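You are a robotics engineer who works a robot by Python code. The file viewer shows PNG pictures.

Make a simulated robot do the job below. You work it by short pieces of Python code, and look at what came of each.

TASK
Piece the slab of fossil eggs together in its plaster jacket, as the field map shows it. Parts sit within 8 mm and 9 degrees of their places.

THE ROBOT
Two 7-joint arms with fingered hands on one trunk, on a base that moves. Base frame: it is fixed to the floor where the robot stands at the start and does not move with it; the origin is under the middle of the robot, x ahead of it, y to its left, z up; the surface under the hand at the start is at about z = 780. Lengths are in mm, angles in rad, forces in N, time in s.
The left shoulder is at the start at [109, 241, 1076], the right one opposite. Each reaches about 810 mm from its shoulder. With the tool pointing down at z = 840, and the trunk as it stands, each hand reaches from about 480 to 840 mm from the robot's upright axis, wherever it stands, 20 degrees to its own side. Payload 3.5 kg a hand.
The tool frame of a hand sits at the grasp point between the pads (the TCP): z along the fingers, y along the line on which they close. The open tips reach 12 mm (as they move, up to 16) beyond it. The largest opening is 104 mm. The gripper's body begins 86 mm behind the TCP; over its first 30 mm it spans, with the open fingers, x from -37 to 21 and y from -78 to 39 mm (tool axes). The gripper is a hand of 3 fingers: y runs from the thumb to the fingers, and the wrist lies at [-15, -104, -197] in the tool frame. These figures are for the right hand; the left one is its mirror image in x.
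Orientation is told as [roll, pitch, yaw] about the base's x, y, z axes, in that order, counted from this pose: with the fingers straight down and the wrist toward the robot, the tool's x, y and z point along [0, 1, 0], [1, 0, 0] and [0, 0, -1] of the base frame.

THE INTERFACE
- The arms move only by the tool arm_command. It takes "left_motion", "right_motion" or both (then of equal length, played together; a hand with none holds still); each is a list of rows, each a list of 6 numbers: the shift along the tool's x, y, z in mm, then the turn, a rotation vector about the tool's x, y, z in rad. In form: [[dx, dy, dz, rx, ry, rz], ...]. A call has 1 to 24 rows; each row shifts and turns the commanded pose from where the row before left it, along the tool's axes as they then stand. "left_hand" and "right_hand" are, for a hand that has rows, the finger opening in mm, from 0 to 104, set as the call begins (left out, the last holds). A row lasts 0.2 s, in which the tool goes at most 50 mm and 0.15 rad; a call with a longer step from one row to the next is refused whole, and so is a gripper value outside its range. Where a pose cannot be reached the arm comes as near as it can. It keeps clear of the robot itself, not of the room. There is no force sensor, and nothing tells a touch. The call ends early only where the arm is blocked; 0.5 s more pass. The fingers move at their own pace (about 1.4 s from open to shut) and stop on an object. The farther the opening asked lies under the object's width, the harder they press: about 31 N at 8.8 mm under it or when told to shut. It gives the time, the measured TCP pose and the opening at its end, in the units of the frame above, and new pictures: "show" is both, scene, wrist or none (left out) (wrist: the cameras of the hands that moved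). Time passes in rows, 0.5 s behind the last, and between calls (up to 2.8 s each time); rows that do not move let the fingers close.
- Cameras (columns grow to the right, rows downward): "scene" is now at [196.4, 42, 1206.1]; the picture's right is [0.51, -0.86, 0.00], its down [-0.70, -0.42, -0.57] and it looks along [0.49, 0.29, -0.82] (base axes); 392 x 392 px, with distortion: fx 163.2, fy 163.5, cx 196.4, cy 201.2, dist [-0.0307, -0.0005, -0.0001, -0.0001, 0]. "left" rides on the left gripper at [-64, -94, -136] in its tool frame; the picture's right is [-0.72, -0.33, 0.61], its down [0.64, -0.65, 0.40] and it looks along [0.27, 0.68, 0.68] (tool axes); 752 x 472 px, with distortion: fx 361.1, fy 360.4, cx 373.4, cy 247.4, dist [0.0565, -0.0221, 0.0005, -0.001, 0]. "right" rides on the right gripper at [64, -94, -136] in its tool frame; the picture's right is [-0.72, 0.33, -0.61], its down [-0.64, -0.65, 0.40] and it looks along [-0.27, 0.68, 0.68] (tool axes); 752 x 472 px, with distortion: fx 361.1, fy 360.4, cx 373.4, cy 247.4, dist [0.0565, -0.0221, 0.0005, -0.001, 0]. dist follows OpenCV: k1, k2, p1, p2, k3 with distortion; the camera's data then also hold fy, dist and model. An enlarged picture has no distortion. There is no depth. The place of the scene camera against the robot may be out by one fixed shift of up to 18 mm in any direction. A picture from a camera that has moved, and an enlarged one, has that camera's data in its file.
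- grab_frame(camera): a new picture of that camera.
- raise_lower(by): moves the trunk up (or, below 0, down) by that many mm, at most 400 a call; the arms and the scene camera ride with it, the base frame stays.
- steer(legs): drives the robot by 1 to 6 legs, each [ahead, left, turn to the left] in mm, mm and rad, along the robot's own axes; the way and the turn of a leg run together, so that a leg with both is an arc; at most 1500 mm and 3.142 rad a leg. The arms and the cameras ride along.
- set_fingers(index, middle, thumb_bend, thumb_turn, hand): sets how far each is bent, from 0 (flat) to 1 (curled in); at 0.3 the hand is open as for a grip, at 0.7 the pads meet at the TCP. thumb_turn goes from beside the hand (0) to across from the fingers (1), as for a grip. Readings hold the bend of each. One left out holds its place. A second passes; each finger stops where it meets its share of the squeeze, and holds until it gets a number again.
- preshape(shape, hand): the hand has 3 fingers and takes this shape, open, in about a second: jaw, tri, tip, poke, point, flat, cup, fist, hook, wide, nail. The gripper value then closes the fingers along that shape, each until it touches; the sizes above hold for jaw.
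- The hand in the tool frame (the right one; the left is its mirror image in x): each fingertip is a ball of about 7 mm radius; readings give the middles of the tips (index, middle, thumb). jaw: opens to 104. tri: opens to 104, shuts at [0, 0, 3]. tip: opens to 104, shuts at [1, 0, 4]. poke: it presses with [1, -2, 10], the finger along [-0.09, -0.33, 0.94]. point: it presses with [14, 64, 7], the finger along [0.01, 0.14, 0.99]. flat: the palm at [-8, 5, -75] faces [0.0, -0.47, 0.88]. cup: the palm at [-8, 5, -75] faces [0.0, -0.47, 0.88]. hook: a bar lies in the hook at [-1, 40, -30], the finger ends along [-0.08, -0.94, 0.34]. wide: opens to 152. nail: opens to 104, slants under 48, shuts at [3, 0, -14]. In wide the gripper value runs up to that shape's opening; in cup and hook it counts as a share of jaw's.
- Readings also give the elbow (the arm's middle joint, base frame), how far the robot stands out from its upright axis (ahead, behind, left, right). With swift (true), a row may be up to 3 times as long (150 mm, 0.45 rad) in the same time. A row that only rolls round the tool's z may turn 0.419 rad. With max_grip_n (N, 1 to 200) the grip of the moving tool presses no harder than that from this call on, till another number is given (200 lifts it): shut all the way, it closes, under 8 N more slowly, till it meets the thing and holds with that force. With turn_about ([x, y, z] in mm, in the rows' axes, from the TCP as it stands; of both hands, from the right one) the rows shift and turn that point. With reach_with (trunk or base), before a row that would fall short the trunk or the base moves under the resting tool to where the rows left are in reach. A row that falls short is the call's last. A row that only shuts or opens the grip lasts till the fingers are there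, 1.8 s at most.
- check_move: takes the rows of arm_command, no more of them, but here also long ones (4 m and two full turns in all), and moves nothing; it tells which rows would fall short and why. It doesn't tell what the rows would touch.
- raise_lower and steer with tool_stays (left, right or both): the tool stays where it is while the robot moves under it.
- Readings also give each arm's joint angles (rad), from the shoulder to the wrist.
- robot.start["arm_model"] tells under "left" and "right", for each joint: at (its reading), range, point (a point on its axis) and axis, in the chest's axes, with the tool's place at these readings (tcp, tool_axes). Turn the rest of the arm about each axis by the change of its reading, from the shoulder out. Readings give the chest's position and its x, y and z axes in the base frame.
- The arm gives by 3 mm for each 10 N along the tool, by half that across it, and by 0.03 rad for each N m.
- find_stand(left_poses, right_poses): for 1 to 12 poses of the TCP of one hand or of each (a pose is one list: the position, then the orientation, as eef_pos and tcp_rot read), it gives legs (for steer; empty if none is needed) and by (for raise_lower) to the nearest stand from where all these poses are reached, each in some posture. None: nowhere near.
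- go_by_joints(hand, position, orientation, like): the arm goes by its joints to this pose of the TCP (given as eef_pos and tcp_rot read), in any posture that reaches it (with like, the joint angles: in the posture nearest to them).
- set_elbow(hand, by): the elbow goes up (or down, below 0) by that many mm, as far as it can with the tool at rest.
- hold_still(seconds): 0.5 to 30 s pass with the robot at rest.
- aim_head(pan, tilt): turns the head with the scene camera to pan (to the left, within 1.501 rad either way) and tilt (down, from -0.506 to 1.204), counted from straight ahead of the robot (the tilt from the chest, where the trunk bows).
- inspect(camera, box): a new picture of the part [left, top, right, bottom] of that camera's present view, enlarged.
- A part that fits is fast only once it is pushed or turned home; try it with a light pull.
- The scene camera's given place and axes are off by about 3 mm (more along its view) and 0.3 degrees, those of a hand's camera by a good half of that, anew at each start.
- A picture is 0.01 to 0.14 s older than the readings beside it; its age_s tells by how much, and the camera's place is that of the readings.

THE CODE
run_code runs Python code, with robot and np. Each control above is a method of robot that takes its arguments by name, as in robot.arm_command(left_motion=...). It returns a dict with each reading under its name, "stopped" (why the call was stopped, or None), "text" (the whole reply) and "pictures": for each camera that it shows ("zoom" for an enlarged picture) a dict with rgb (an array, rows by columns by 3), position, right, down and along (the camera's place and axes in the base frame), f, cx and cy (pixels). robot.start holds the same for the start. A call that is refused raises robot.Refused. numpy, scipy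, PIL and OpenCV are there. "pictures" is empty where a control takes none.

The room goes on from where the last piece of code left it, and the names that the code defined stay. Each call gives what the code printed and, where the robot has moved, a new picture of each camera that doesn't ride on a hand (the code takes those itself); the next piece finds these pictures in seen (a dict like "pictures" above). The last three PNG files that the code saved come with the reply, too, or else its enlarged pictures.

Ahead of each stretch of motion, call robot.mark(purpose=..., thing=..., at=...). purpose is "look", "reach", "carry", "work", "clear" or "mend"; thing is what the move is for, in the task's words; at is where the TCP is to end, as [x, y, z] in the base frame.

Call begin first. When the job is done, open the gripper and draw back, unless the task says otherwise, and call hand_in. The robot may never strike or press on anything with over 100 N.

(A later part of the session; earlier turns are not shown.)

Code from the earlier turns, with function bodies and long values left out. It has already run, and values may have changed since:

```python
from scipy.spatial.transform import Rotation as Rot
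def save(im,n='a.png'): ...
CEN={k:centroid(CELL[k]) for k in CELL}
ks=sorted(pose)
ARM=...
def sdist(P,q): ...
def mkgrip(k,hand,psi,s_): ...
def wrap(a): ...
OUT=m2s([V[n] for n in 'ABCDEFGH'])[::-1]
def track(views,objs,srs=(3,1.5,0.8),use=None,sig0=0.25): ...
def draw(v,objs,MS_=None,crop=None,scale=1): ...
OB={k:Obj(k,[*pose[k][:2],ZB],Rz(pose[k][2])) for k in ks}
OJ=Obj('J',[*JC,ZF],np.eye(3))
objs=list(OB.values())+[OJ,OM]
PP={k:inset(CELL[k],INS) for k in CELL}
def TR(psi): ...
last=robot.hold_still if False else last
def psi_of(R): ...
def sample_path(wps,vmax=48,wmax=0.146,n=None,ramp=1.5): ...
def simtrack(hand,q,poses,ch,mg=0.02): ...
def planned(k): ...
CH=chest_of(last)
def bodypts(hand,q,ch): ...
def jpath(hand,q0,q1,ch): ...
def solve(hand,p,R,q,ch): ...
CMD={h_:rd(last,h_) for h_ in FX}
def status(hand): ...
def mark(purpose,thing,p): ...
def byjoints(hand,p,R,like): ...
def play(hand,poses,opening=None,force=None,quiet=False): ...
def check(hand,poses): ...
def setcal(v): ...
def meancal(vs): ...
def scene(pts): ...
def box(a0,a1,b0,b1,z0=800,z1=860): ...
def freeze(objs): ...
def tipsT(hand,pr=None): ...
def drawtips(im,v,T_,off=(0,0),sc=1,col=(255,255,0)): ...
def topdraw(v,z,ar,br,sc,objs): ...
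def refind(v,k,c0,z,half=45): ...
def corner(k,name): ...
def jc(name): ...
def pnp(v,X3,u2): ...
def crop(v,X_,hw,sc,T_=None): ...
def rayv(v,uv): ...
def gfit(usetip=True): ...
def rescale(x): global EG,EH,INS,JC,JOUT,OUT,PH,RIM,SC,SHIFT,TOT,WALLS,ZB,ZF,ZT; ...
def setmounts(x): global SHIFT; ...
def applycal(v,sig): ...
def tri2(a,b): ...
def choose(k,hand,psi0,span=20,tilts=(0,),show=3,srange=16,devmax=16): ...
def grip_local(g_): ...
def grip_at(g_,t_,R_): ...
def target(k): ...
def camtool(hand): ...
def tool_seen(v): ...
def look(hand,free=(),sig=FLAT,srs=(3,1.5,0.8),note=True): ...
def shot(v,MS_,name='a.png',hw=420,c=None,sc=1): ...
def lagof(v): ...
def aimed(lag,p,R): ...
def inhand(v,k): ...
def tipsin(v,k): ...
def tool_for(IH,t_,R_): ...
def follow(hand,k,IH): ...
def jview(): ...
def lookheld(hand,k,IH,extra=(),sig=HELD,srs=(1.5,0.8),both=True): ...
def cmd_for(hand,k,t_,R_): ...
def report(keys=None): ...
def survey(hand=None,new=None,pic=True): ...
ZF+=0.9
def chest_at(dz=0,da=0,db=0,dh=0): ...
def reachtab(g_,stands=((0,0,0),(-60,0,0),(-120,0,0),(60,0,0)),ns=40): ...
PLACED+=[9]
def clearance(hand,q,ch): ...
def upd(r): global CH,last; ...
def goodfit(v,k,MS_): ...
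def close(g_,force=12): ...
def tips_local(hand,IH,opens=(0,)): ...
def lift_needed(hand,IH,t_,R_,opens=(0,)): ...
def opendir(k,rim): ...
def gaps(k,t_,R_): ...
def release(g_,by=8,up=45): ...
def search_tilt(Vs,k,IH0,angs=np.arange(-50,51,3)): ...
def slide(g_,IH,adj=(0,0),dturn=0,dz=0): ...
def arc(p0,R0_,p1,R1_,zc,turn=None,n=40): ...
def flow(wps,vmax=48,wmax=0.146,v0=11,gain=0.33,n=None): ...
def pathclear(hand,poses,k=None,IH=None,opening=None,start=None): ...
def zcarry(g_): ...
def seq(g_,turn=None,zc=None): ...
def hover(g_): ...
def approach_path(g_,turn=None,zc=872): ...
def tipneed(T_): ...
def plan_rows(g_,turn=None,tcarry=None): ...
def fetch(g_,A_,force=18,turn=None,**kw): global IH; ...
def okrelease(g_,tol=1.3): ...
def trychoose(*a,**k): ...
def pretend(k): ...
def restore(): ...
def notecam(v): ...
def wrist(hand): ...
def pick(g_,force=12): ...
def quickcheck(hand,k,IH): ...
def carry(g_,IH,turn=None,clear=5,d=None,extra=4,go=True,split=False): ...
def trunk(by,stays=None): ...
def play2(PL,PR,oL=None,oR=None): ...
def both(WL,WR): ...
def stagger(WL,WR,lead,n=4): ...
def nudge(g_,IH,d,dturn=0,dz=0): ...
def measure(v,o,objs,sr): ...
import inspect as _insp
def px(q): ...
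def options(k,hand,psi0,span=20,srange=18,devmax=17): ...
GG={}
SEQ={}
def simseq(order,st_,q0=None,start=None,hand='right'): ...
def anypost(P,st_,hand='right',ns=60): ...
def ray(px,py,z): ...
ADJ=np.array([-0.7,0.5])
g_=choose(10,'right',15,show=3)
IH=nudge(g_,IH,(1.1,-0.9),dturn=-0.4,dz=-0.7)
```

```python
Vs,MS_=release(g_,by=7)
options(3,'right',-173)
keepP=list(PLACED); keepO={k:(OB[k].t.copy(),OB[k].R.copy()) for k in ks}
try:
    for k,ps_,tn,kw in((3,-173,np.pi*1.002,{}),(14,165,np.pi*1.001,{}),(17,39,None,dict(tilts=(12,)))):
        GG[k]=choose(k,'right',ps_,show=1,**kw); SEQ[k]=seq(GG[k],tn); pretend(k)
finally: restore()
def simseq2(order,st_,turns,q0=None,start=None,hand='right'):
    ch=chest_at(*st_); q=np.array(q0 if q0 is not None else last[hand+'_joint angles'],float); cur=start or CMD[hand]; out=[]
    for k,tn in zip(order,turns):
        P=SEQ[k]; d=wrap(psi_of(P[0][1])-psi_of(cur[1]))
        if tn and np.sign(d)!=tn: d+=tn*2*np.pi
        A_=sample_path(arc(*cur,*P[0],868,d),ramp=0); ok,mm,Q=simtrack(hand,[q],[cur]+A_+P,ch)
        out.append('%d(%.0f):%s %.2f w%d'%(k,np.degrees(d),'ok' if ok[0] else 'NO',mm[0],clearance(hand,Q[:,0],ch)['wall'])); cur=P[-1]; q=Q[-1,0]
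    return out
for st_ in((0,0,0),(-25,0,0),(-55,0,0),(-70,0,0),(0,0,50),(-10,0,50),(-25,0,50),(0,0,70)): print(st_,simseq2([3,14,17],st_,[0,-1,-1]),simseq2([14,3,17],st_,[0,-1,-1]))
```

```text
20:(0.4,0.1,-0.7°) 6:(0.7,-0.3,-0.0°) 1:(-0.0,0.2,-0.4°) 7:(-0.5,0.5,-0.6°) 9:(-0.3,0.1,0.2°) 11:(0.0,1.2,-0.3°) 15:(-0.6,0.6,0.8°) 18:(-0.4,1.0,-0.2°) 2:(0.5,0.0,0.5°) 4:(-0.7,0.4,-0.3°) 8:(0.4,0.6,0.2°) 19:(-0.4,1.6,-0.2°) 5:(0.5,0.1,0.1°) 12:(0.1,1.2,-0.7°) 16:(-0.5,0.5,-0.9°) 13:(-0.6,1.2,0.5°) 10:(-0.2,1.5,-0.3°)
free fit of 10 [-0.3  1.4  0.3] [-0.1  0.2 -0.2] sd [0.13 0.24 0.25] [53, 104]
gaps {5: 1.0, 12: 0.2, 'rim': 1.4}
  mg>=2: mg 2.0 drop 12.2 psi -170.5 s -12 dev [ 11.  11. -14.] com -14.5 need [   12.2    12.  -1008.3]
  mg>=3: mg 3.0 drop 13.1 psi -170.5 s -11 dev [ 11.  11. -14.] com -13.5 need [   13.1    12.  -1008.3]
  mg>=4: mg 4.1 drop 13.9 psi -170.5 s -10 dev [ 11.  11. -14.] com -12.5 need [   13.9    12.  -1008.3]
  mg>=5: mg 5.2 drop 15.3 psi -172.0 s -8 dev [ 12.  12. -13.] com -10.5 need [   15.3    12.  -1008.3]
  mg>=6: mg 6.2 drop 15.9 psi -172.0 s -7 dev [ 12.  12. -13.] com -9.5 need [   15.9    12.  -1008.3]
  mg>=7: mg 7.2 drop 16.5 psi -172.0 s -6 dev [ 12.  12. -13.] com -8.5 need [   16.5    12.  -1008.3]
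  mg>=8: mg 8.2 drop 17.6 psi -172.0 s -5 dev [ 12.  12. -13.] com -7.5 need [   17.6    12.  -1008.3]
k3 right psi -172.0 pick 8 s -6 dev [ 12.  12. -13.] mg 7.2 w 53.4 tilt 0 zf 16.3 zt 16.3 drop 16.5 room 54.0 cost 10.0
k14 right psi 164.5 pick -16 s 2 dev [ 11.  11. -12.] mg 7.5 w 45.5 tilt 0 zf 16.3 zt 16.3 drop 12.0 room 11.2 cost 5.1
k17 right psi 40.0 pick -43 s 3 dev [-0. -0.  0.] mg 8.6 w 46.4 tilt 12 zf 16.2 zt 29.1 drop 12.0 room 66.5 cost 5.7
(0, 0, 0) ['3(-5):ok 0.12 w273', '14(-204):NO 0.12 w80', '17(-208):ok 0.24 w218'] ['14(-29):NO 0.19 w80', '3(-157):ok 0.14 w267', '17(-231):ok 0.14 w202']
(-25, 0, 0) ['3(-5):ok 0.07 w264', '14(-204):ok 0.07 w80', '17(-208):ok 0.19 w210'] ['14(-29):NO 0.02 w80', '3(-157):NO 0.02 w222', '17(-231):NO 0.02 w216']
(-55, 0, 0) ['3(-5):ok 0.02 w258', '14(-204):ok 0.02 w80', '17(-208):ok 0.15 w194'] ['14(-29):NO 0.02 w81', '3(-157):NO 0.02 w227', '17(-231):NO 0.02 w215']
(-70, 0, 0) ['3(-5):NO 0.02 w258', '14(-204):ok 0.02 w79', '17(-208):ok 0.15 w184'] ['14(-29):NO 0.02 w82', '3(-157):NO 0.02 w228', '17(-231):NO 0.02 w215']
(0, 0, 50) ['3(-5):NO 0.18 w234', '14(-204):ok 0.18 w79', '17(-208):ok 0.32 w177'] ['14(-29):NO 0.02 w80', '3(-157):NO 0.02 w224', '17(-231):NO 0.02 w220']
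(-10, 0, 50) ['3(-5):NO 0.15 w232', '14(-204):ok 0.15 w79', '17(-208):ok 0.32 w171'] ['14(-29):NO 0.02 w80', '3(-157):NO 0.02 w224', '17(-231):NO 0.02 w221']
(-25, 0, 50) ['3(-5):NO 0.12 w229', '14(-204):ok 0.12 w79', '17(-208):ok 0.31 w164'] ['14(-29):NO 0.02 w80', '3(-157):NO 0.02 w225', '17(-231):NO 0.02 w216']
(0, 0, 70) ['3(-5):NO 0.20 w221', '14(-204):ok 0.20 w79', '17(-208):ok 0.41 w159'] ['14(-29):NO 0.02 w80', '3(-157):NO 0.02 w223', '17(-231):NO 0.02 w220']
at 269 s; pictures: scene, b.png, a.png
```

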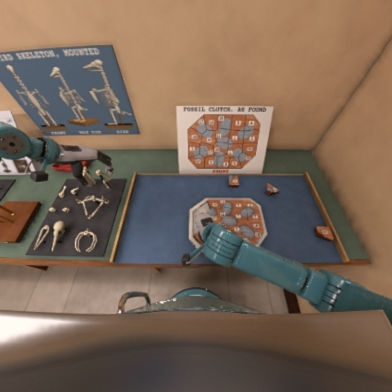

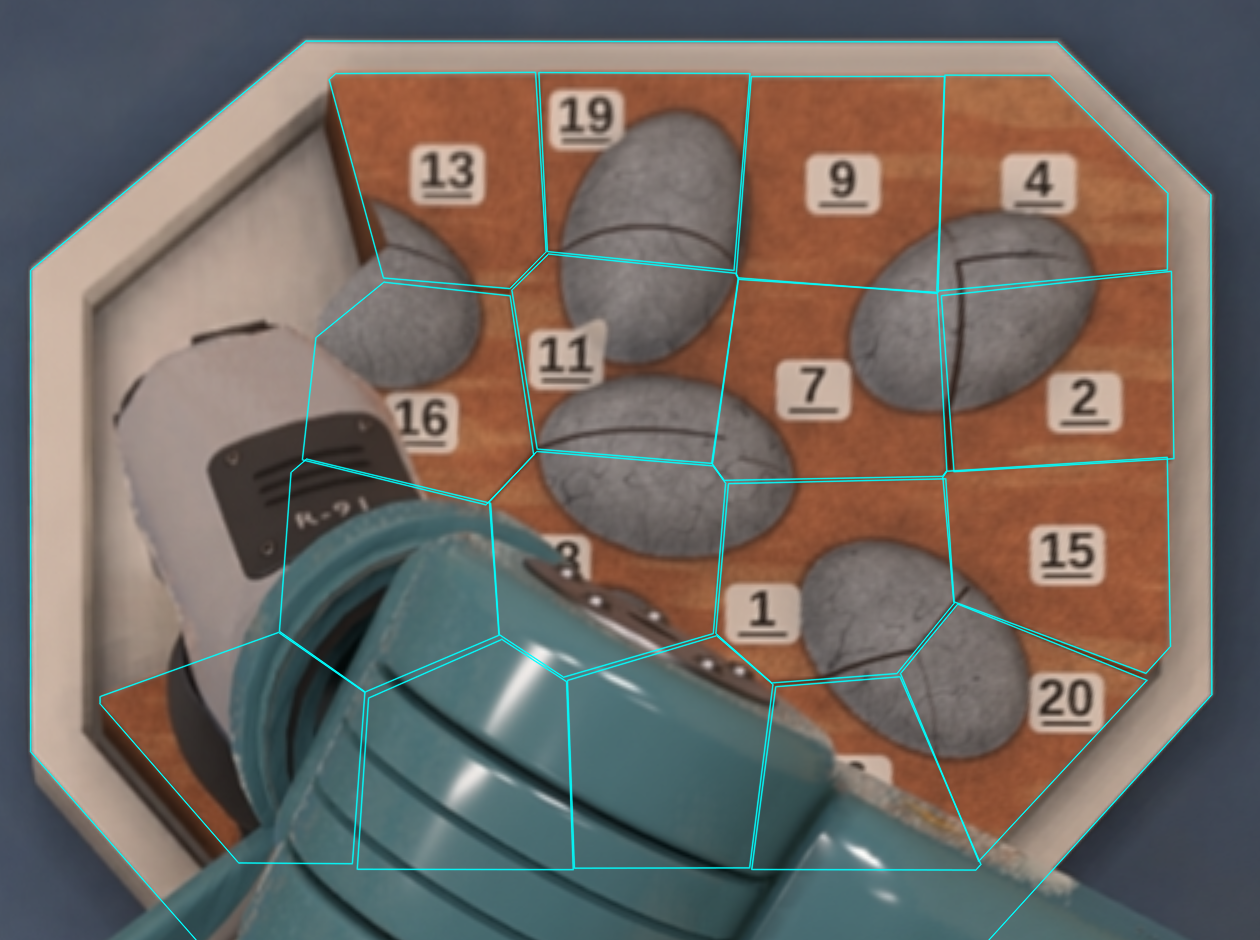

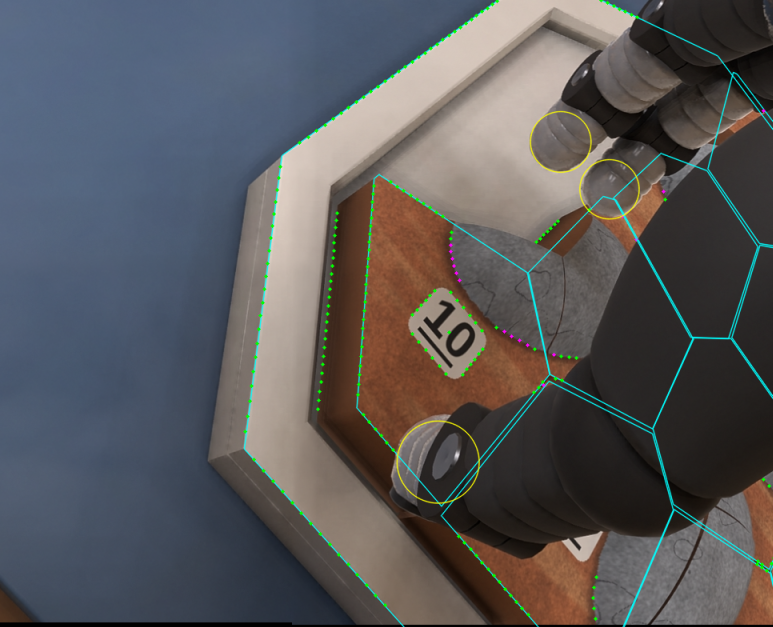

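```python
g_=mkgrip(3,'right',np.radians(-171.5),-8.5); g_.update(tilt=0.,zf=16.3,zt=16.3,drop=15.,room=54.)
print(g_['mg'],g_['dev'],g_['w'])
A_=plan_rows(g_,tcarry=np.pi*1.002)
ok,mm,Q=simtrack('right',[last['right_joint angles']],A_+seq(g_,np.pi*1.002)[1:],CH); print(Q[::4,0].round(2)); print(ARM['right']['rng'].round(2).T)
```

```text
4.9671232024068575 [ 11.65421116  11.65421116 -13.40729984] 54.45902213265647
10 rows: every row is in reach [(17.5, 10), (17.5, 12), (18.3, 3)]
 my model [ True] [0.12] {'table': -51.0, 'board': -3.0, 'back': 181.0, 'wall': 272.0}
[[ 0.4   0.35 -1.07  2.09 -0.07 -1.53  0.91]
 [ 0.6   0.44 -0.87  1.75  0.26 -1.26  0.73]
 [ 0.89  0.34 -0.81  1.05  0.52 -0.93  0.39]
 [ 0.89  0.38 -0.82  1.13  0.62 -0.94  0.27]
 [ 0.9   0.45 -0.87  1.18  1.09 -0.96 -0.4 ]
 [ 0.95  0.4  -0.91  1.09  1.39 -1.16 -1.02]
 [ 1.02  0.27 -0.99  0.95  1.51 -1.43 -1.5 ]
 [ 1.09  0.11 -1.11  0.83  1.52 -1.66 -1.89]
 [ 1.12 -0.06 -1.26  0.79  1.46 -1.83 -2.23]]
[[-1.15 -0.4  -2.57  0.03 -2.86 -2.01 -3.  ]
 [ 2.97  2.57  2.57  2.51  2.86  2.01  3.  ]]
at 269 s; pictures: scene
```

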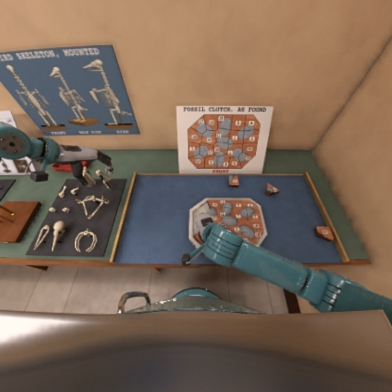

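```python
mark('reach','piece 3',grip_at(g_,OB[3].t,OB[3].R)[0]); play('right',A_,opening=g_['w']+13)
IH=pick(g_,force=18)
IH=carry(g_,IH,np.pi*1.002,go=False)
```

```text
right t=271.9 tcp [ 71.3 201.2 843.5] psi 8.2 lag [ 0.6 -2.2  0.9] [ 7. -1.  2.] w 68.5 tips [[5.9, 41.1, 3.4], [-10.7, 41.3, 5.2], [0.1, -41.1, 2.9]] q [ 0.86  0.32 -0.8   1.02  0.5  -0.88  0.37]
seen tcp-read [-0.5  0.6 -0. ] [-0. -1.  1.] cam sd [0.45 0.21 0.35] | 3: d[-0.4  0.3 -0.  -0.  -0.  -0.1] n118/125
seen tcp-read [ 0.3  0.4 -0.3] [ 1. -2. -2.] cam sd [0.42 0.26 0.34] | 3: d[ 0.2 -0.3 -0.  -0.  -0.   0.1] n117/121
off [-0.4 -0.2  0.2] tips over foot [16.6 14.8 17.2]
right t=274.5 tcp [ 69.8 202.7 810.3] psi 7.8 lag [-0.5 -2.5  1.2] [ 5. -1.  1.] w 48.0 tips [[6.0, 28.9, 4.8], [-11.4, 32.2, 4.2], [-0.3, -32.8, 2.8]] q [ 0.86  0.26 -0.8   0.84  0.5  -0.77  0.33]
seen tcp-read [ 0.2  0.4 -0.2] [ 1. -3. -1.] cam sd [0.44 0.26 0.41] | 3: d[ 0.6 -1.7 -0.  -0.1 -0.1 -1.7] n103/109
tip heights [15.3 15.9 17.3] from faces [4.8 5.  4.4]
drop 17.5 open 0.83 off [-4.9  3.5  0. ] first stop 22.5 gaps there {12: 5.2, 16: 8.5, 10: 3.7, 'rim': -2.2} at target {12: 0.1, 16: 5.9, 10: -1.0, 'rim': 2.7}
28 rows; clear [(3.7, 10), (4.6, 12), (8.4, 16)]
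at 274 s; pictures: scene, a.png
```

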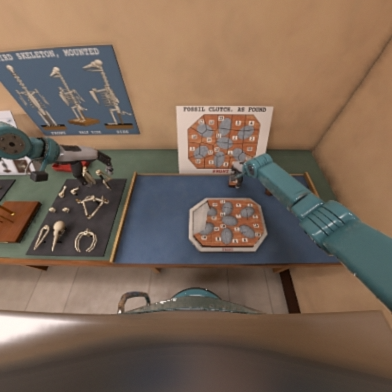

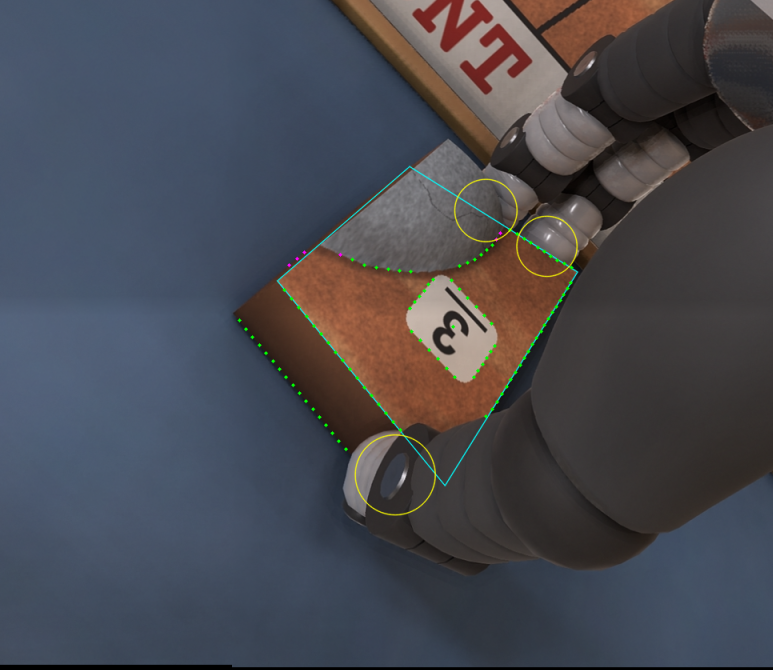

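```python
IH=carry(g_,IH,np.pi*1.002,clear=6,extra=3)
```

```text
drop 17.5 open 0.83 off [-5.8  4.2  0. ] first stop 21.3 gaps there {12: 6.3, 16: 9.4, 10: 4.7, 'rim': -3.2} at target {12: 0.1, 16: 5.9, 10: -1.0, 'rim': 2.7}
29 rows; clear [(4.7, 10), (5.5, 12), (9.2, 16)]
after lift: slip [ 0.5 -0.3 -0.  -0.2 -0.5  0.7] n 107 True
right t=281.1 tcp [-117.2  -36.9  845.5] psi -170.1 lag [-0.3 -2.   0.3] [ 3. -1.  1.] w 45.8 tips [[6.6, 28.1, 4.1], [-11.4, 32.2, 4.2], [-0.3, -32.8, 2.8]] q [ 1.15 -0.2  -1.53  0.61  1.57 -1.76 -2.47]
held 3: slip [-0.8  0.5 -0.3  0.1  0.6  0.8] n102/108 n9/11 sd [0.14 0.16 0.18] [0.22 0.34 0.15] | from target [-6.6  3.6 20.2] [0.4 0.6 1. ] cam sd [0.14 0.14 0.16]
   nb 10 moved [ 0.1 -0.1 -0. ] n [64, 105]
   nb 12 moved [ 0.1 -0.2  0.4] n [71, 68]
gaps {12: 6.9, 16: 10.6, 10: 3.8, 'rim': -4.3}
at 281 s; pictures: scene, a.png, b.png
```

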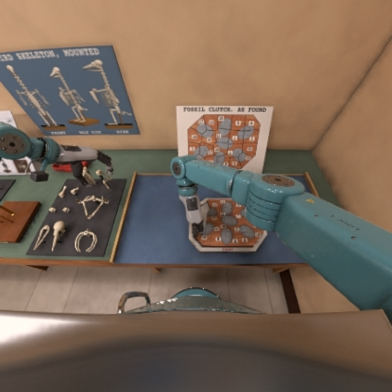

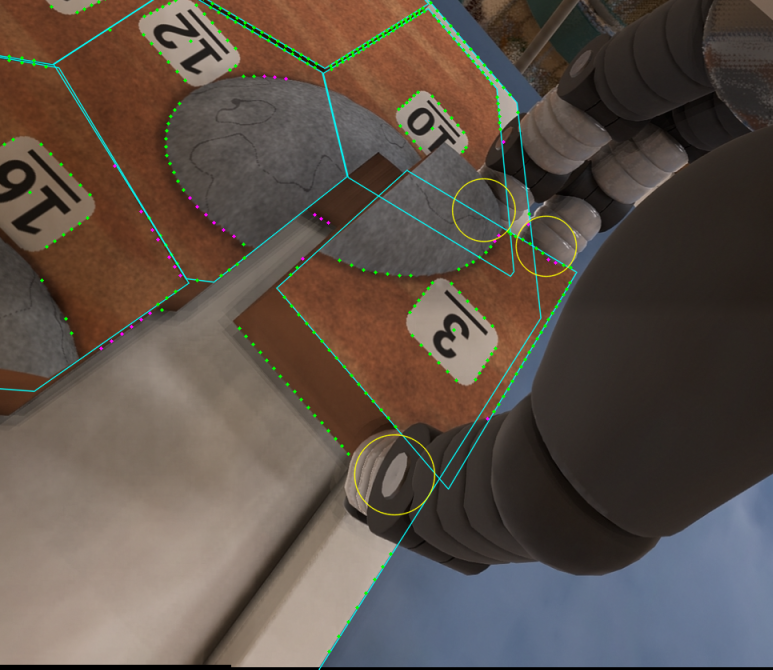

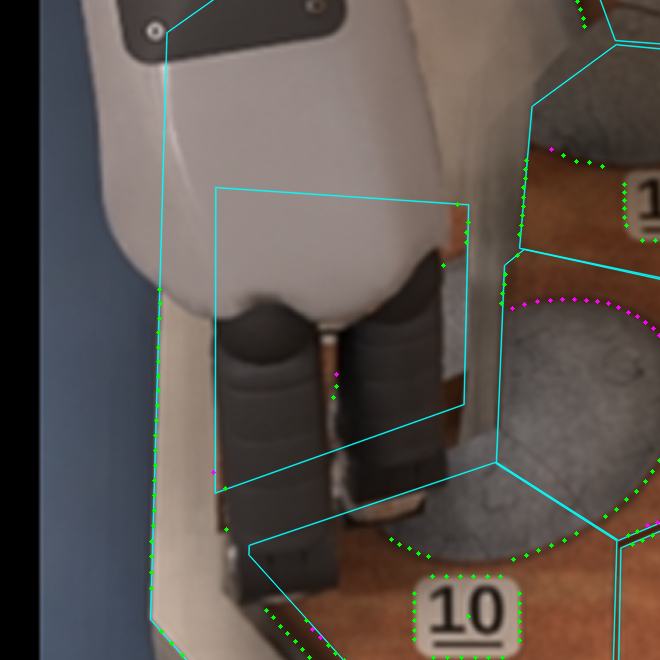

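```python
ADJ=np.array([-0.3,0.6]); IH=slide(g_,IH,adj=ADJ); print(okrelease(g_))
```

```text
release height 17.2
right t=281.8 tcp [-110.1  -38.9  842.2] psi -171.0 lag [ 0.7 -1.4  0.1] [2. 1. 2.] w 45.8 tips [[6.6, 26.9, 4.0], [-11.4, 32.2, 4.2], [-0.3, -32.8, 2.8]] q [ 1.14 -0.18 -1.53  0.64  1.57 -1.76 -2.45]
held 3: slip [-0.1  0.1 -0.1  0.   0.2  0.1] n102/108 n7/12 sd [0.12 0.14 0.15] [0.22 0.33 0.14] | from target [-0.5  1.1 17.4] [ 0.1  0.4 -0. ] cam sd [0.13 0.12 0.13]
   nb 10 moved [ 0.2 -0.2 -0.1] n [58, 98]
   nb 12 moved [ 0. -0. -0.] n [70, 67]
gaps {12: 0.9, 16: 5.8, 10: -0.0, 'rim': 2.1} fingers clear by 0.8
None
at 282 s; pictures: scene, a.png, b.png
```

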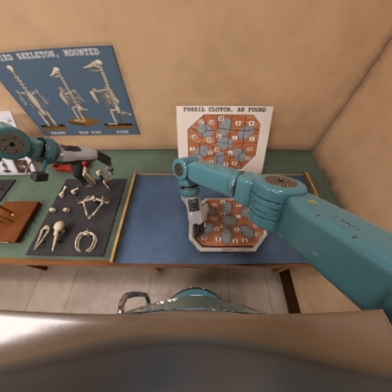

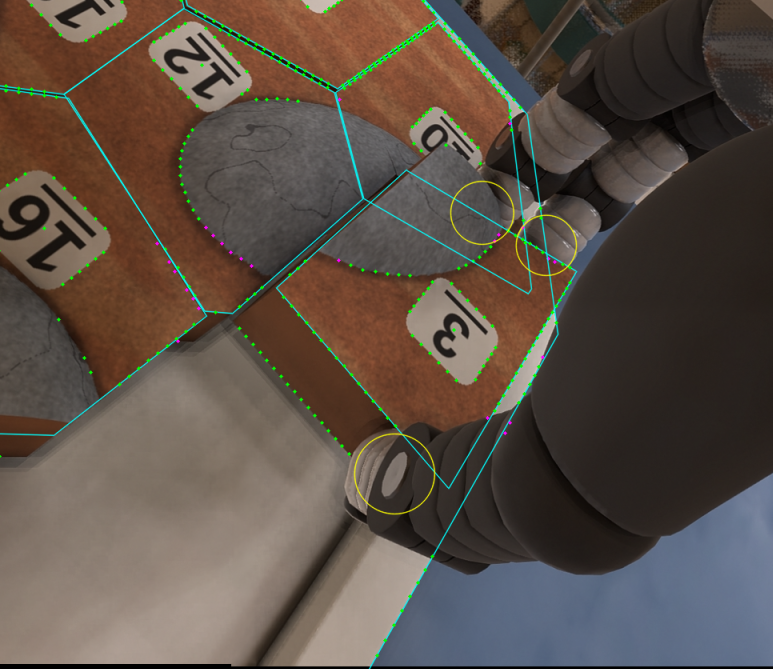

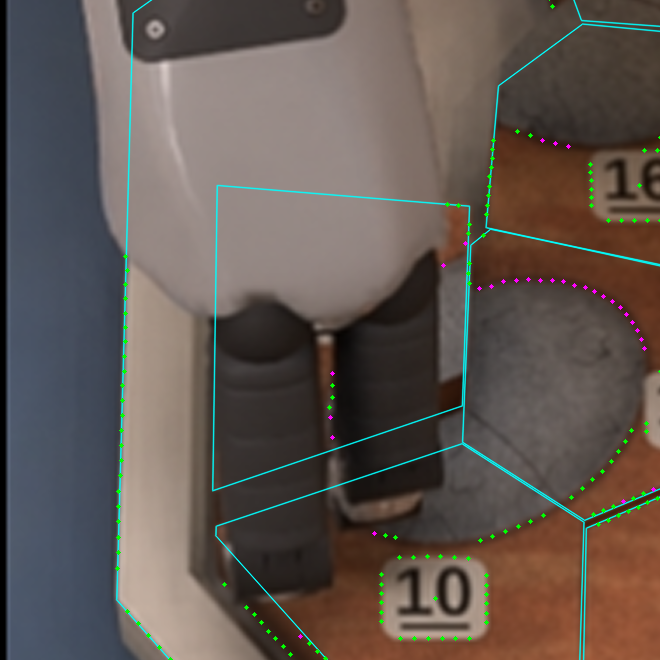

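```python
Vs,MS_=release(g_,by=5)
```

```text
20:(0.3,-0.1,-0.7°) 6:(0.4,-0.3,-0.1°) 1:(-0.1,0.2,-0.2°) 7:(-0.5,0.3,-1.0°) 9:(-0.2,0.0,0.0°) 11:(-0.0,1.3,0.0°) 15:(-0.7,0.4,0.8°) 18:(-0.1,0.6,-0.1°) 2:(0.5,-0.2,0.8°) 4:(-0.5,0.3,-0.0°) 8:(0.4,0.5,0.1°) 19:(-0.3,1.6,-0.2°) 5:(-0.2,-0.1,-0.1°) 12:(0.1,1.2,-0.4°) 16:(-0.4,1.0,-0.5°) 13:(-0.5,1.3,0.2°) 10:(-0.2,1.3,-0.4°) 3:(-0.7,-0.2,1.3°)
free fit of 3 [-0.4 -1.3 -0.4] [0.3 2.2 5.2] sd [0.84 0.81 0.98] [2, 19]
gaps {12: 0.6, 16: 6.8, 10: -0.4, 'rim': 1.5}
at 284 s; pictures: scene, b.png, a.png
```

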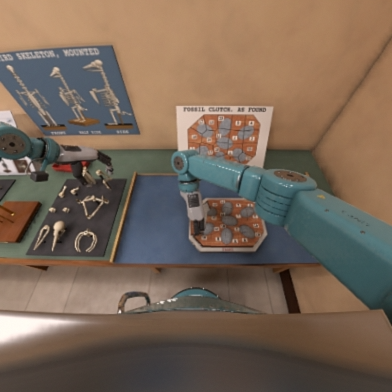

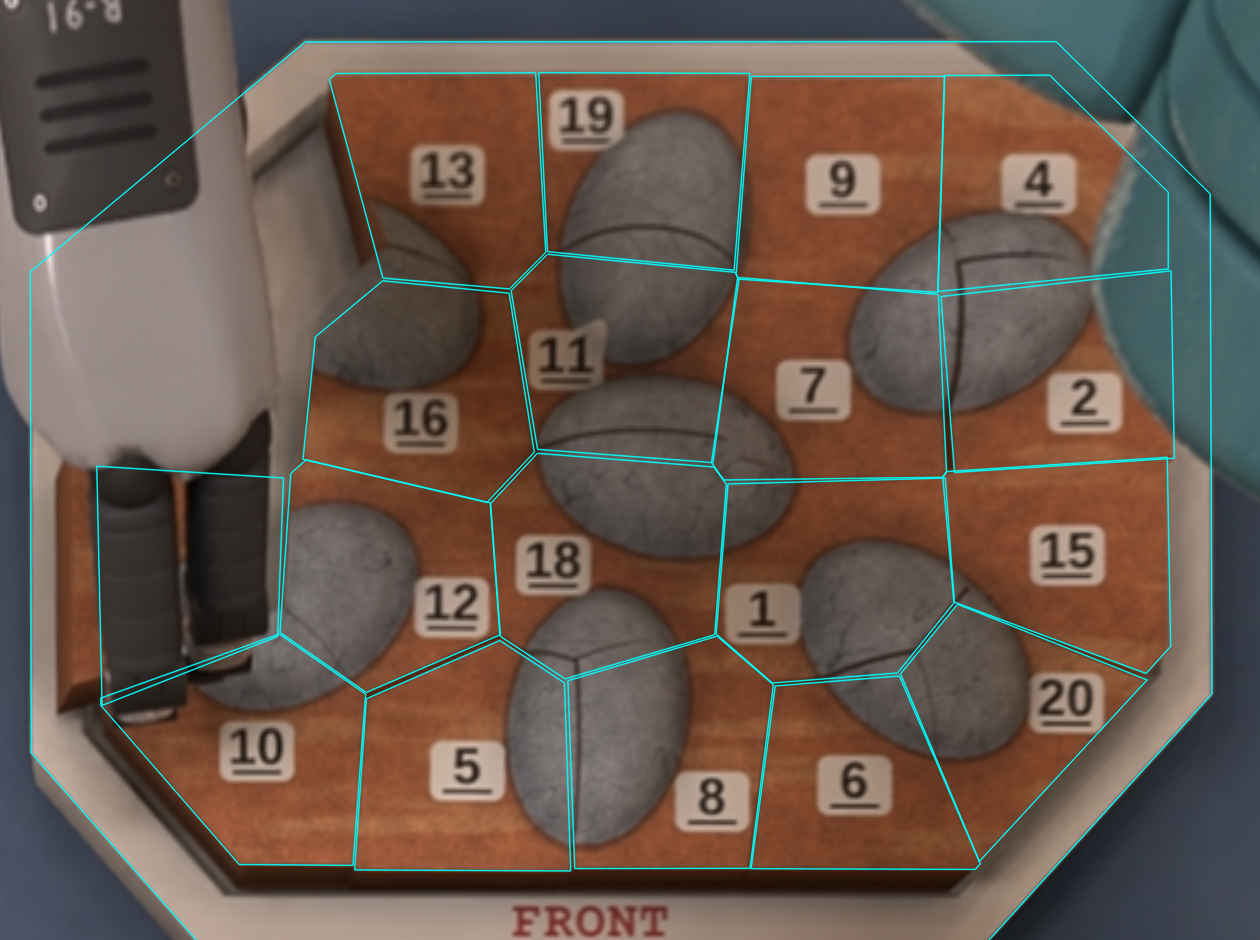

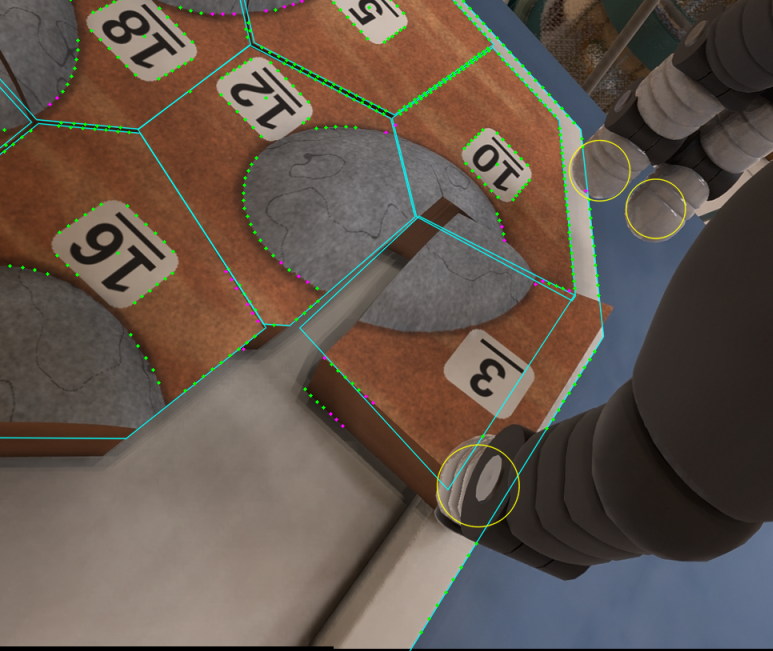

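```python
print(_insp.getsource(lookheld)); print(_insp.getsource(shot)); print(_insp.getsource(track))
o=OB[3]; best=[]
for dx in(-7,-10,-13):
    for dy in(-3,0,3):
        for tl in(8,12):
            freeze(objs); o.t=target(3)[0]+[dx,dy,4]; o.R=Rot.from_rotvec([0,np.radians(tl),0]).as_matrix()@OJ.R; o.prior([4,4,3,.1,.1,.1])
            M=track(Vs,objs,srs=(4,2.5,1.5,0.8)); n=[len(M[v,o]) for v in Vs]
            best.append((sum(n),n,o.t.copy(),o.R.copy()))
best.sort(key=lambda x:-x[0])
for b in best[:5]: print(b[1],(b[2]-target(3)[0]).round(1),np.degrees(Rot.from_matrix(b[3]@OJ.R.T).as_rotvec()).round(1))
o.t,o.R=best[0][2],best[0][3]; freeze(objs); o.prior([2,2,2,.05,.05,.05]); M=track(Vs,objs,srs=(1.5,0.8))
shot(Vs[1],M,'a.png',c=o.t+[0,0,15],sc=0.8); shot(Vs[0],M,'b.png',c=o.t+[0,0,15])
P3=np.c_[PP[3]-CEN[3],np.zeros(len(PP[3]))]@o.R.T+o.t; print((P3-[0,0,ZF]).round(1)); print(sdist(OUT,((P3-OJ.t)@OJ.R)[:,:2]).round(1))
```

```text
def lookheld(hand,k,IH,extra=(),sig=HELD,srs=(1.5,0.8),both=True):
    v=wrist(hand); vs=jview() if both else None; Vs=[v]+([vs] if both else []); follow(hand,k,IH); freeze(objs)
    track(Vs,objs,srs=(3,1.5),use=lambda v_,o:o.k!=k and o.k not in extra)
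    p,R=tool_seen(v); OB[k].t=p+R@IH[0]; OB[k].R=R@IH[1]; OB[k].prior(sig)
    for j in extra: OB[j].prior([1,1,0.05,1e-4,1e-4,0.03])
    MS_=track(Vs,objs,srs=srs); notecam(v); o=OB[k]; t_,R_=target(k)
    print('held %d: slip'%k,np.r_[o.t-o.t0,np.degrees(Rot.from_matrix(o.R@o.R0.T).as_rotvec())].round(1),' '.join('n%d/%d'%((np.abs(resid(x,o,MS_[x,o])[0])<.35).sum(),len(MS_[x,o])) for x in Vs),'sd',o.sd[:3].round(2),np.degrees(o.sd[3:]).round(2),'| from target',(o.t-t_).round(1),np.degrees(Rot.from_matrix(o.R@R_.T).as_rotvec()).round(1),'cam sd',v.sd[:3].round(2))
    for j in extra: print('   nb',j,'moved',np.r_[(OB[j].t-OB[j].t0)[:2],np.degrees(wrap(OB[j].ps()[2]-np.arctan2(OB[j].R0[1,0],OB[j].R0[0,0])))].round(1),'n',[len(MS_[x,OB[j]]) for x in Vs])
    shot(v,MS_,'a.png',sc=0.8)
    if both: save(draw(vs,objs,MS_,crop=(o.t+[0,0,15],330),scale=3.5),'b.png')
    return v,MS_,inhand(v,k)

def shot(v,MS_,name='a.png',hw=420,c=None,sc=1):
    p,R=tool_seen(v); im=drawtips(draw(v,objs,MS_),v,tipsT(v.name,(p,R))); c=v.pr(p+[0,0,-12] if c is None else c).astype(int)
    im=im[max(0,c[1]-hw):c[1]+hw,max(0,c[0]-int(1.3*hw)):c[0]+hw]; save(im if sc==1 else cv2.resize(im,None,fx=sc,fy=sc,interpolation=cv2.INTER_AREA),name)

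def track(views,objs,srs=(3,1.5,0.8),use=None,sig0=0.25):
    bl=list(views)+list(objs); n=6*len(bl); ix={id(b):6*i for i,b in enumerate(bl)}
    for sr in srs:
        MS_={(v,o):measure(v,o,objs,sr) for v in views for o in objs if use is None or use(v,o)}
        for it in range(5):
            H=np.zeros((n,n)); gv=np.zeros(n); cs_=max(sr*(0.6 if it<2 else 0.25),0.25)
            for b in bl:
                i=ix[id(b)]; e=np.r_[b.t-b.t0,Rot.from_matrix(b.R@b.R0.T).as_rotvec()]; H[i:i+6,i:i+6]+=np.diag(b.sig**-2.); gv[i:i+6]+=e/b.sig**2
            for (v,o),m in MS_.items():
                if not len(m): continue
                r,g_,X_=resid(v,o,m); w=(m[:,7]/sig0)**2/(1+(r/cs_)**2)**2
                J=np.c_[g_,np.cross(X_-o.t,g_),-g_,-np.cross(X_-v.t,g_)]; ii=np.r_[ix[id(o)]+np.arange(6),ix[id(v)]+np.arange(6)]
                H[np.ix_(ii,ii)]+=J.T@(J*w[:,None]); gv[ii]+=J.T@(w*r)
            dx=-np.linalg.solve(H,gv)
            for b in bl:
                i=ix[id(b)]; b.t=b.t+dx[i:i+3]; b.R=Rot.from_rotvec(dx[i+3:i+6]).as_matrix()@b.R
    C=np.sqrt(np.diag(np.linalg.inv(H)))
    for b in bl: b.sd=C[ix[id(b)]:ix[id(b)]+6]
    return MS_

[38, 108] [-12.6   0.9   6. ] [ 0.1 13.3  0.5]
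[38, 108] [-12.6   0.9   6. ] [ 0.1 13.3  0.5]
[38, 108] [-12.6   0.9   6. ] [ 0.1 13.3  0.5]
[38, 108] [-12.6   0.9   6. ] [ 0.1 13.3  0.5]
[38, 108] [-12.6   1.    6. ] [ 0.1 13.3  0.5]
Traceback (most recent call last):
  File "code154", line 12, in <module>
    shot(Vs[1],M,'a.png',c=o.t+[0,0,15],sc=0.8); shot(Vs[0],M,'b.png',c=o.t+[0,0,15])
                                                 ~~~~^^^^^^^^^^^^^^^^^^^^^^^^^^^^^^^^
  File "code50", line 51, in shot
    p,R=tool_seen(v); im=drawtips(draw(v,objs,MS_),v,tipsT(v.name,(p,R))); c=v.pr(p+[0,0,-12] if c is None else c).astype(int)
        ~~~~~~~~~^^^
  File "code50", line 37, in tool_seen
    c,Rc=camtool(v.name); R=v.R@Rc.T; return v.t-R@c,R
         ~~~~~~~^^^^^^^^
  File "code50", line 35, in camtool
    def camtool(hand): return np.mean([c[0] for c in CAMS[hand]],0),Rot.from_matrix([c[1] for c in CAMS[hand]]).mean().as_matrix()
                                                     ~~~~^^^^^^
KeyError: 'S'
at 284 s; pictures: a.png
```

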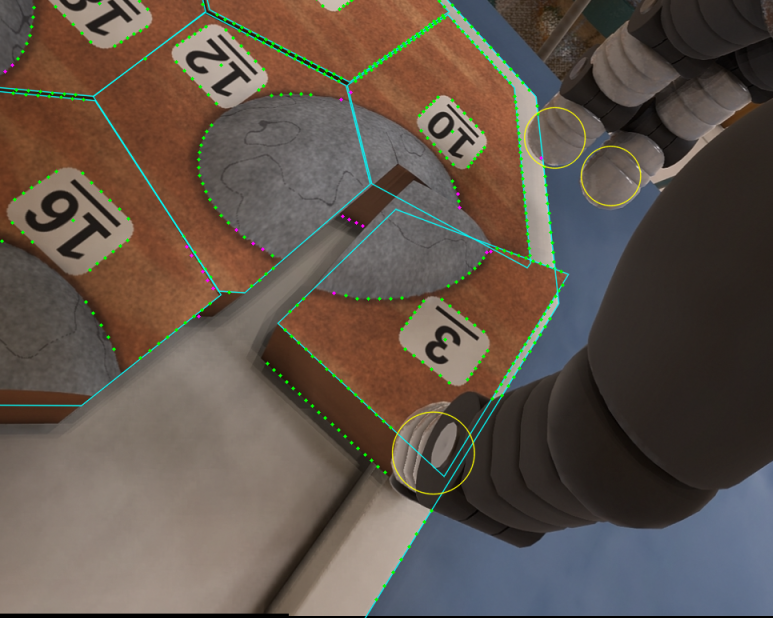

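```python
o=OB[3]; P3=np.c_[PP[3]-CEN[3],np.zeros(len(PP[3]))]@o.R.T+o.t; print((P3-[0,0,ZF]).round(1))
T3=np.c_[PP[3]-CEN[3],np.zeros(len(PP[3]))]@OJ.R.T+target(3)[0]; print(T3.round(1))
Rp=TR(np.radians(171.5)); tl=np.array([[6,20,4],[-11,20,4],[0,-21,3.]]); print((tl@Rp.T).round(1))
lag=lagof(Vs[1]); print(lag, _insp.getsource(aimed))
aL=np.sort(T3[:,0])[:2].mean(); bm=T3[np.argsort(T3[:,0])[:2],1].mean()+1.5
zt_=ZF+17.5+3.5
pre=np.array([P3[:,0].min()-7-4-3,bm,zt_]); end=np.array([aL-0.3-7-3,bm,zt_]); print(pre,end)
P=flow(arc(*CMD['right'],pre,Rp,867),v0=12,gain=0.4)
print(len(P),check('right',P+[(end,Rp)]),pathclear('right',P,opening=26))
```

```text
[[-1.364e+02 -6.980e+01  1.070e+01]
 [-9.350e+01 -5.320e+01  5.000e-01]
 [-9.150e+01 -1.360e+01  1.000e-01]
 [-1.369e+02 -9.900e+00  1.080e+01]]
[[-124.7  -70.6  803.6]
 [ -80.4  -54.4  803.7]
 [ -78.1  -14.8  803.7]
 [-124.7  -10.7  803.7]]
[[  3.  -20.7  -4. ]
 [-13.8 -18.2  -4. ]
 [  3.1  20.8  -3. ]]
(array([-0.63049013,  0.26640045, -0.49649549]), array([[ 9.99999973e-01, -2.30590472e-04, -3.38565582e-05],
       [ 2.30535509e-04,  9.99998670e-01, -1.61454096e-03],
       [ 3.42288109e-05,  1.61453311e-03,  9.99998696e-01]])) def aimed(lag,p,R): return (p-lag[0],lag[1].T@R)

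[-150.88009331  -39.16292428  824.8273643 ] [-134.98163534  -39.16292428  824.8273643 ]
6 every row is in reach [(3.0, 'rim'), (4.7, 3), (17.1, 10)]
at 284 s; pictures: scene
```

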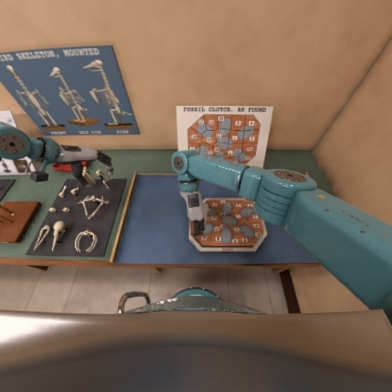

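```python
mark('mend','piece 3',end)
P=flow(arc(*CMD['right'],*aimed(lag,pre,Rp),867),v0=12,gain=0.4)
play('right',P,opening=26)
v=wrist('right'); vs=jview(); freeze(objs); track([v,vs],objs,srs=(3,1.5),use=lambda v_,o:o.k!=3); OB[3].prior([1,1,1,.02,.02,.02]); M=track([v,vs],objs,srs=(1.5,0.8))
p,R=tool_seen(v); T_=tipsT('right',(p,R)); print('tcp',p.round(1),'tips',(T_-[0,0,ZF]).round(1)); o=OB[3]
print((o.t-target(3)[0]).round(1),np.degrees(Rot.from_matrix(o.R@OJ.R.T).as_rotvec()).round(1),[len(M[x,o]) for x in(v,vs)])
shot(v,M,'a.png',sc=0.8); save(draw(vs,objs,M,crop=(o.t+[0,0,15],330),scale=3.5),'b.png')
```

```text
right t=285.8 tcp [-150.9  -39.6  824.1] psi 171.8 lag [-0.7 -0.2 -1.2] [-1. -2.  5.] w 24.3 tips [[5.7, 19.1, 4.2], [-11.2, 20.4, 3.7], [0.6, -21.8, 3.6]] q [ 1.12 -0.32 -1.52  0.35  1.66 -1.62 -2.35]
tcp [-150.1  -39.6  824.2] tips [[-147.2  -59.3   16.2]
 [-164.1  -58.2   16.7]
 [-146.4  -18.1   16.8]]
[-12.8   0.7   5.9] [ 0.2 14.3  0.3] [124, 131]
at 286 s; pictures: scene, a.png, b.png
```

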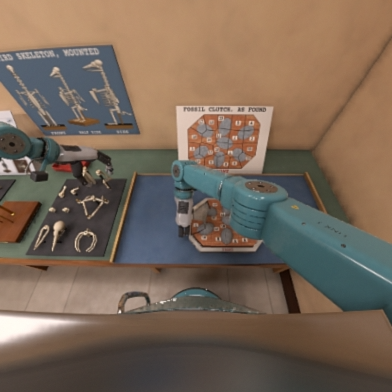

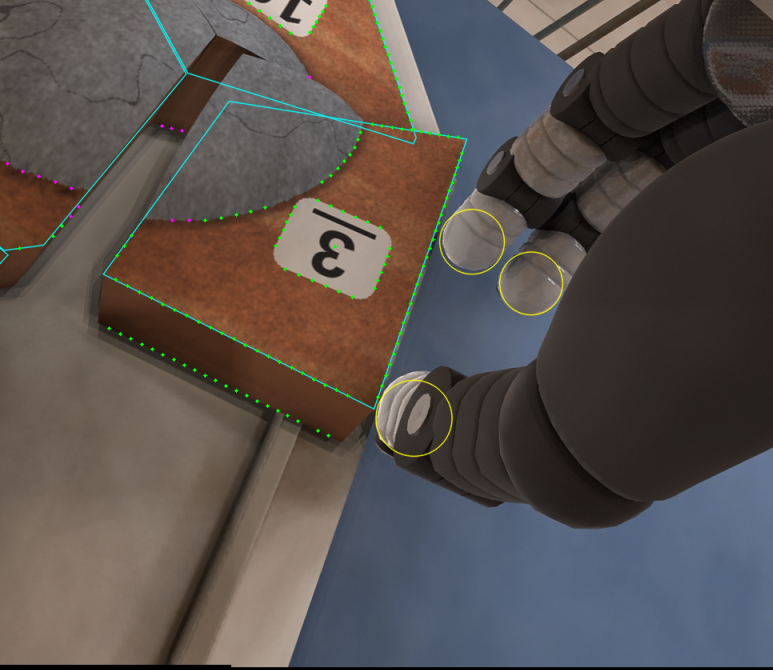

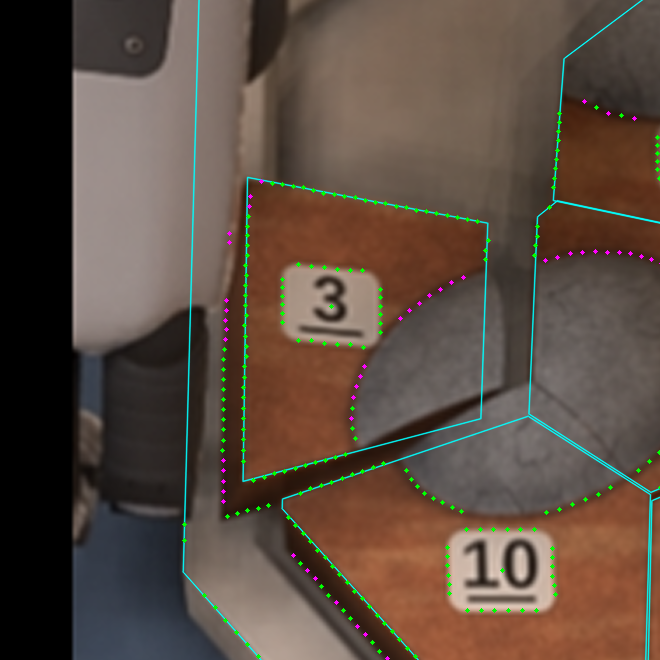

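```python
mark('mend','piece 3',end)
p0,R0_=CMD['right']; e=p0+[14.4,0.3,0.6]
play('right',[(p0+(e-p0)*s_,R0_) for s_ in(0.2,0.42,0.62,0.8,0.92,1.0)])
v=wrist('right'); vs=jview(); o=OB[3]; o.t=target(3)[0]+[-0.7,0.9,0]; o.R=OJ.R.copy()
freeze(objs); track([v,vs],objs,srs=(3,1.5),use=lambda v_,o:o.k!=3); OB[3].prior([2,2,2,.05,.05,.05]); M=track([v,vs],objs,srs=(3,1.5,0.8))
p,R=tool_seen(v); T_=tipsT('right',(p,R)); print('tcp',p.round(1),'tips',(T_-[0,0,ZF]).round(1))
print((o.t-target(3)[0]).round(1),np.degrees(Rot.from_matrix(o.R@OJ.R.T).as_rotvec()).round(1),[len(M[x,o]) for x in(v,vs)],gaps(3,o.t,o.R))
shot(v,M,'a.png',sc=0.8); save(draw(vs,objs,M,crop=(o.t+[0,0,15],330),scale=3.5),'b.png')
```

```text
right t=287.2 tcp [-136.   -40.2  825. ] psi 171.9 lag [-0.2 -1.1 -0.9] [ 0. -2.  7.] w 24.3 tips [[5.7, 19.1, 4.2], [-11.2, 20.4, 3.7], [0.6, -21.8, 3.6]] q [ 1.12 -0.2  -1.52  0.55  1.66 -1.62 -2.26]
tcp [-136.2  -39.4  825.6] tips [[-133.2  -59.1   17.6]
 [-150.2  -58.    18.1]
 [-132.5  -17.9   18.3]]
[-1.3  1.5  0. ] [ 0.1  0.2 -0.1] [125, 67] {12: 1.6, 16: 6.2, 10: 0.7, 'rim': 1.3}
at 287 s; pictures: scene, a.png, b.png
```

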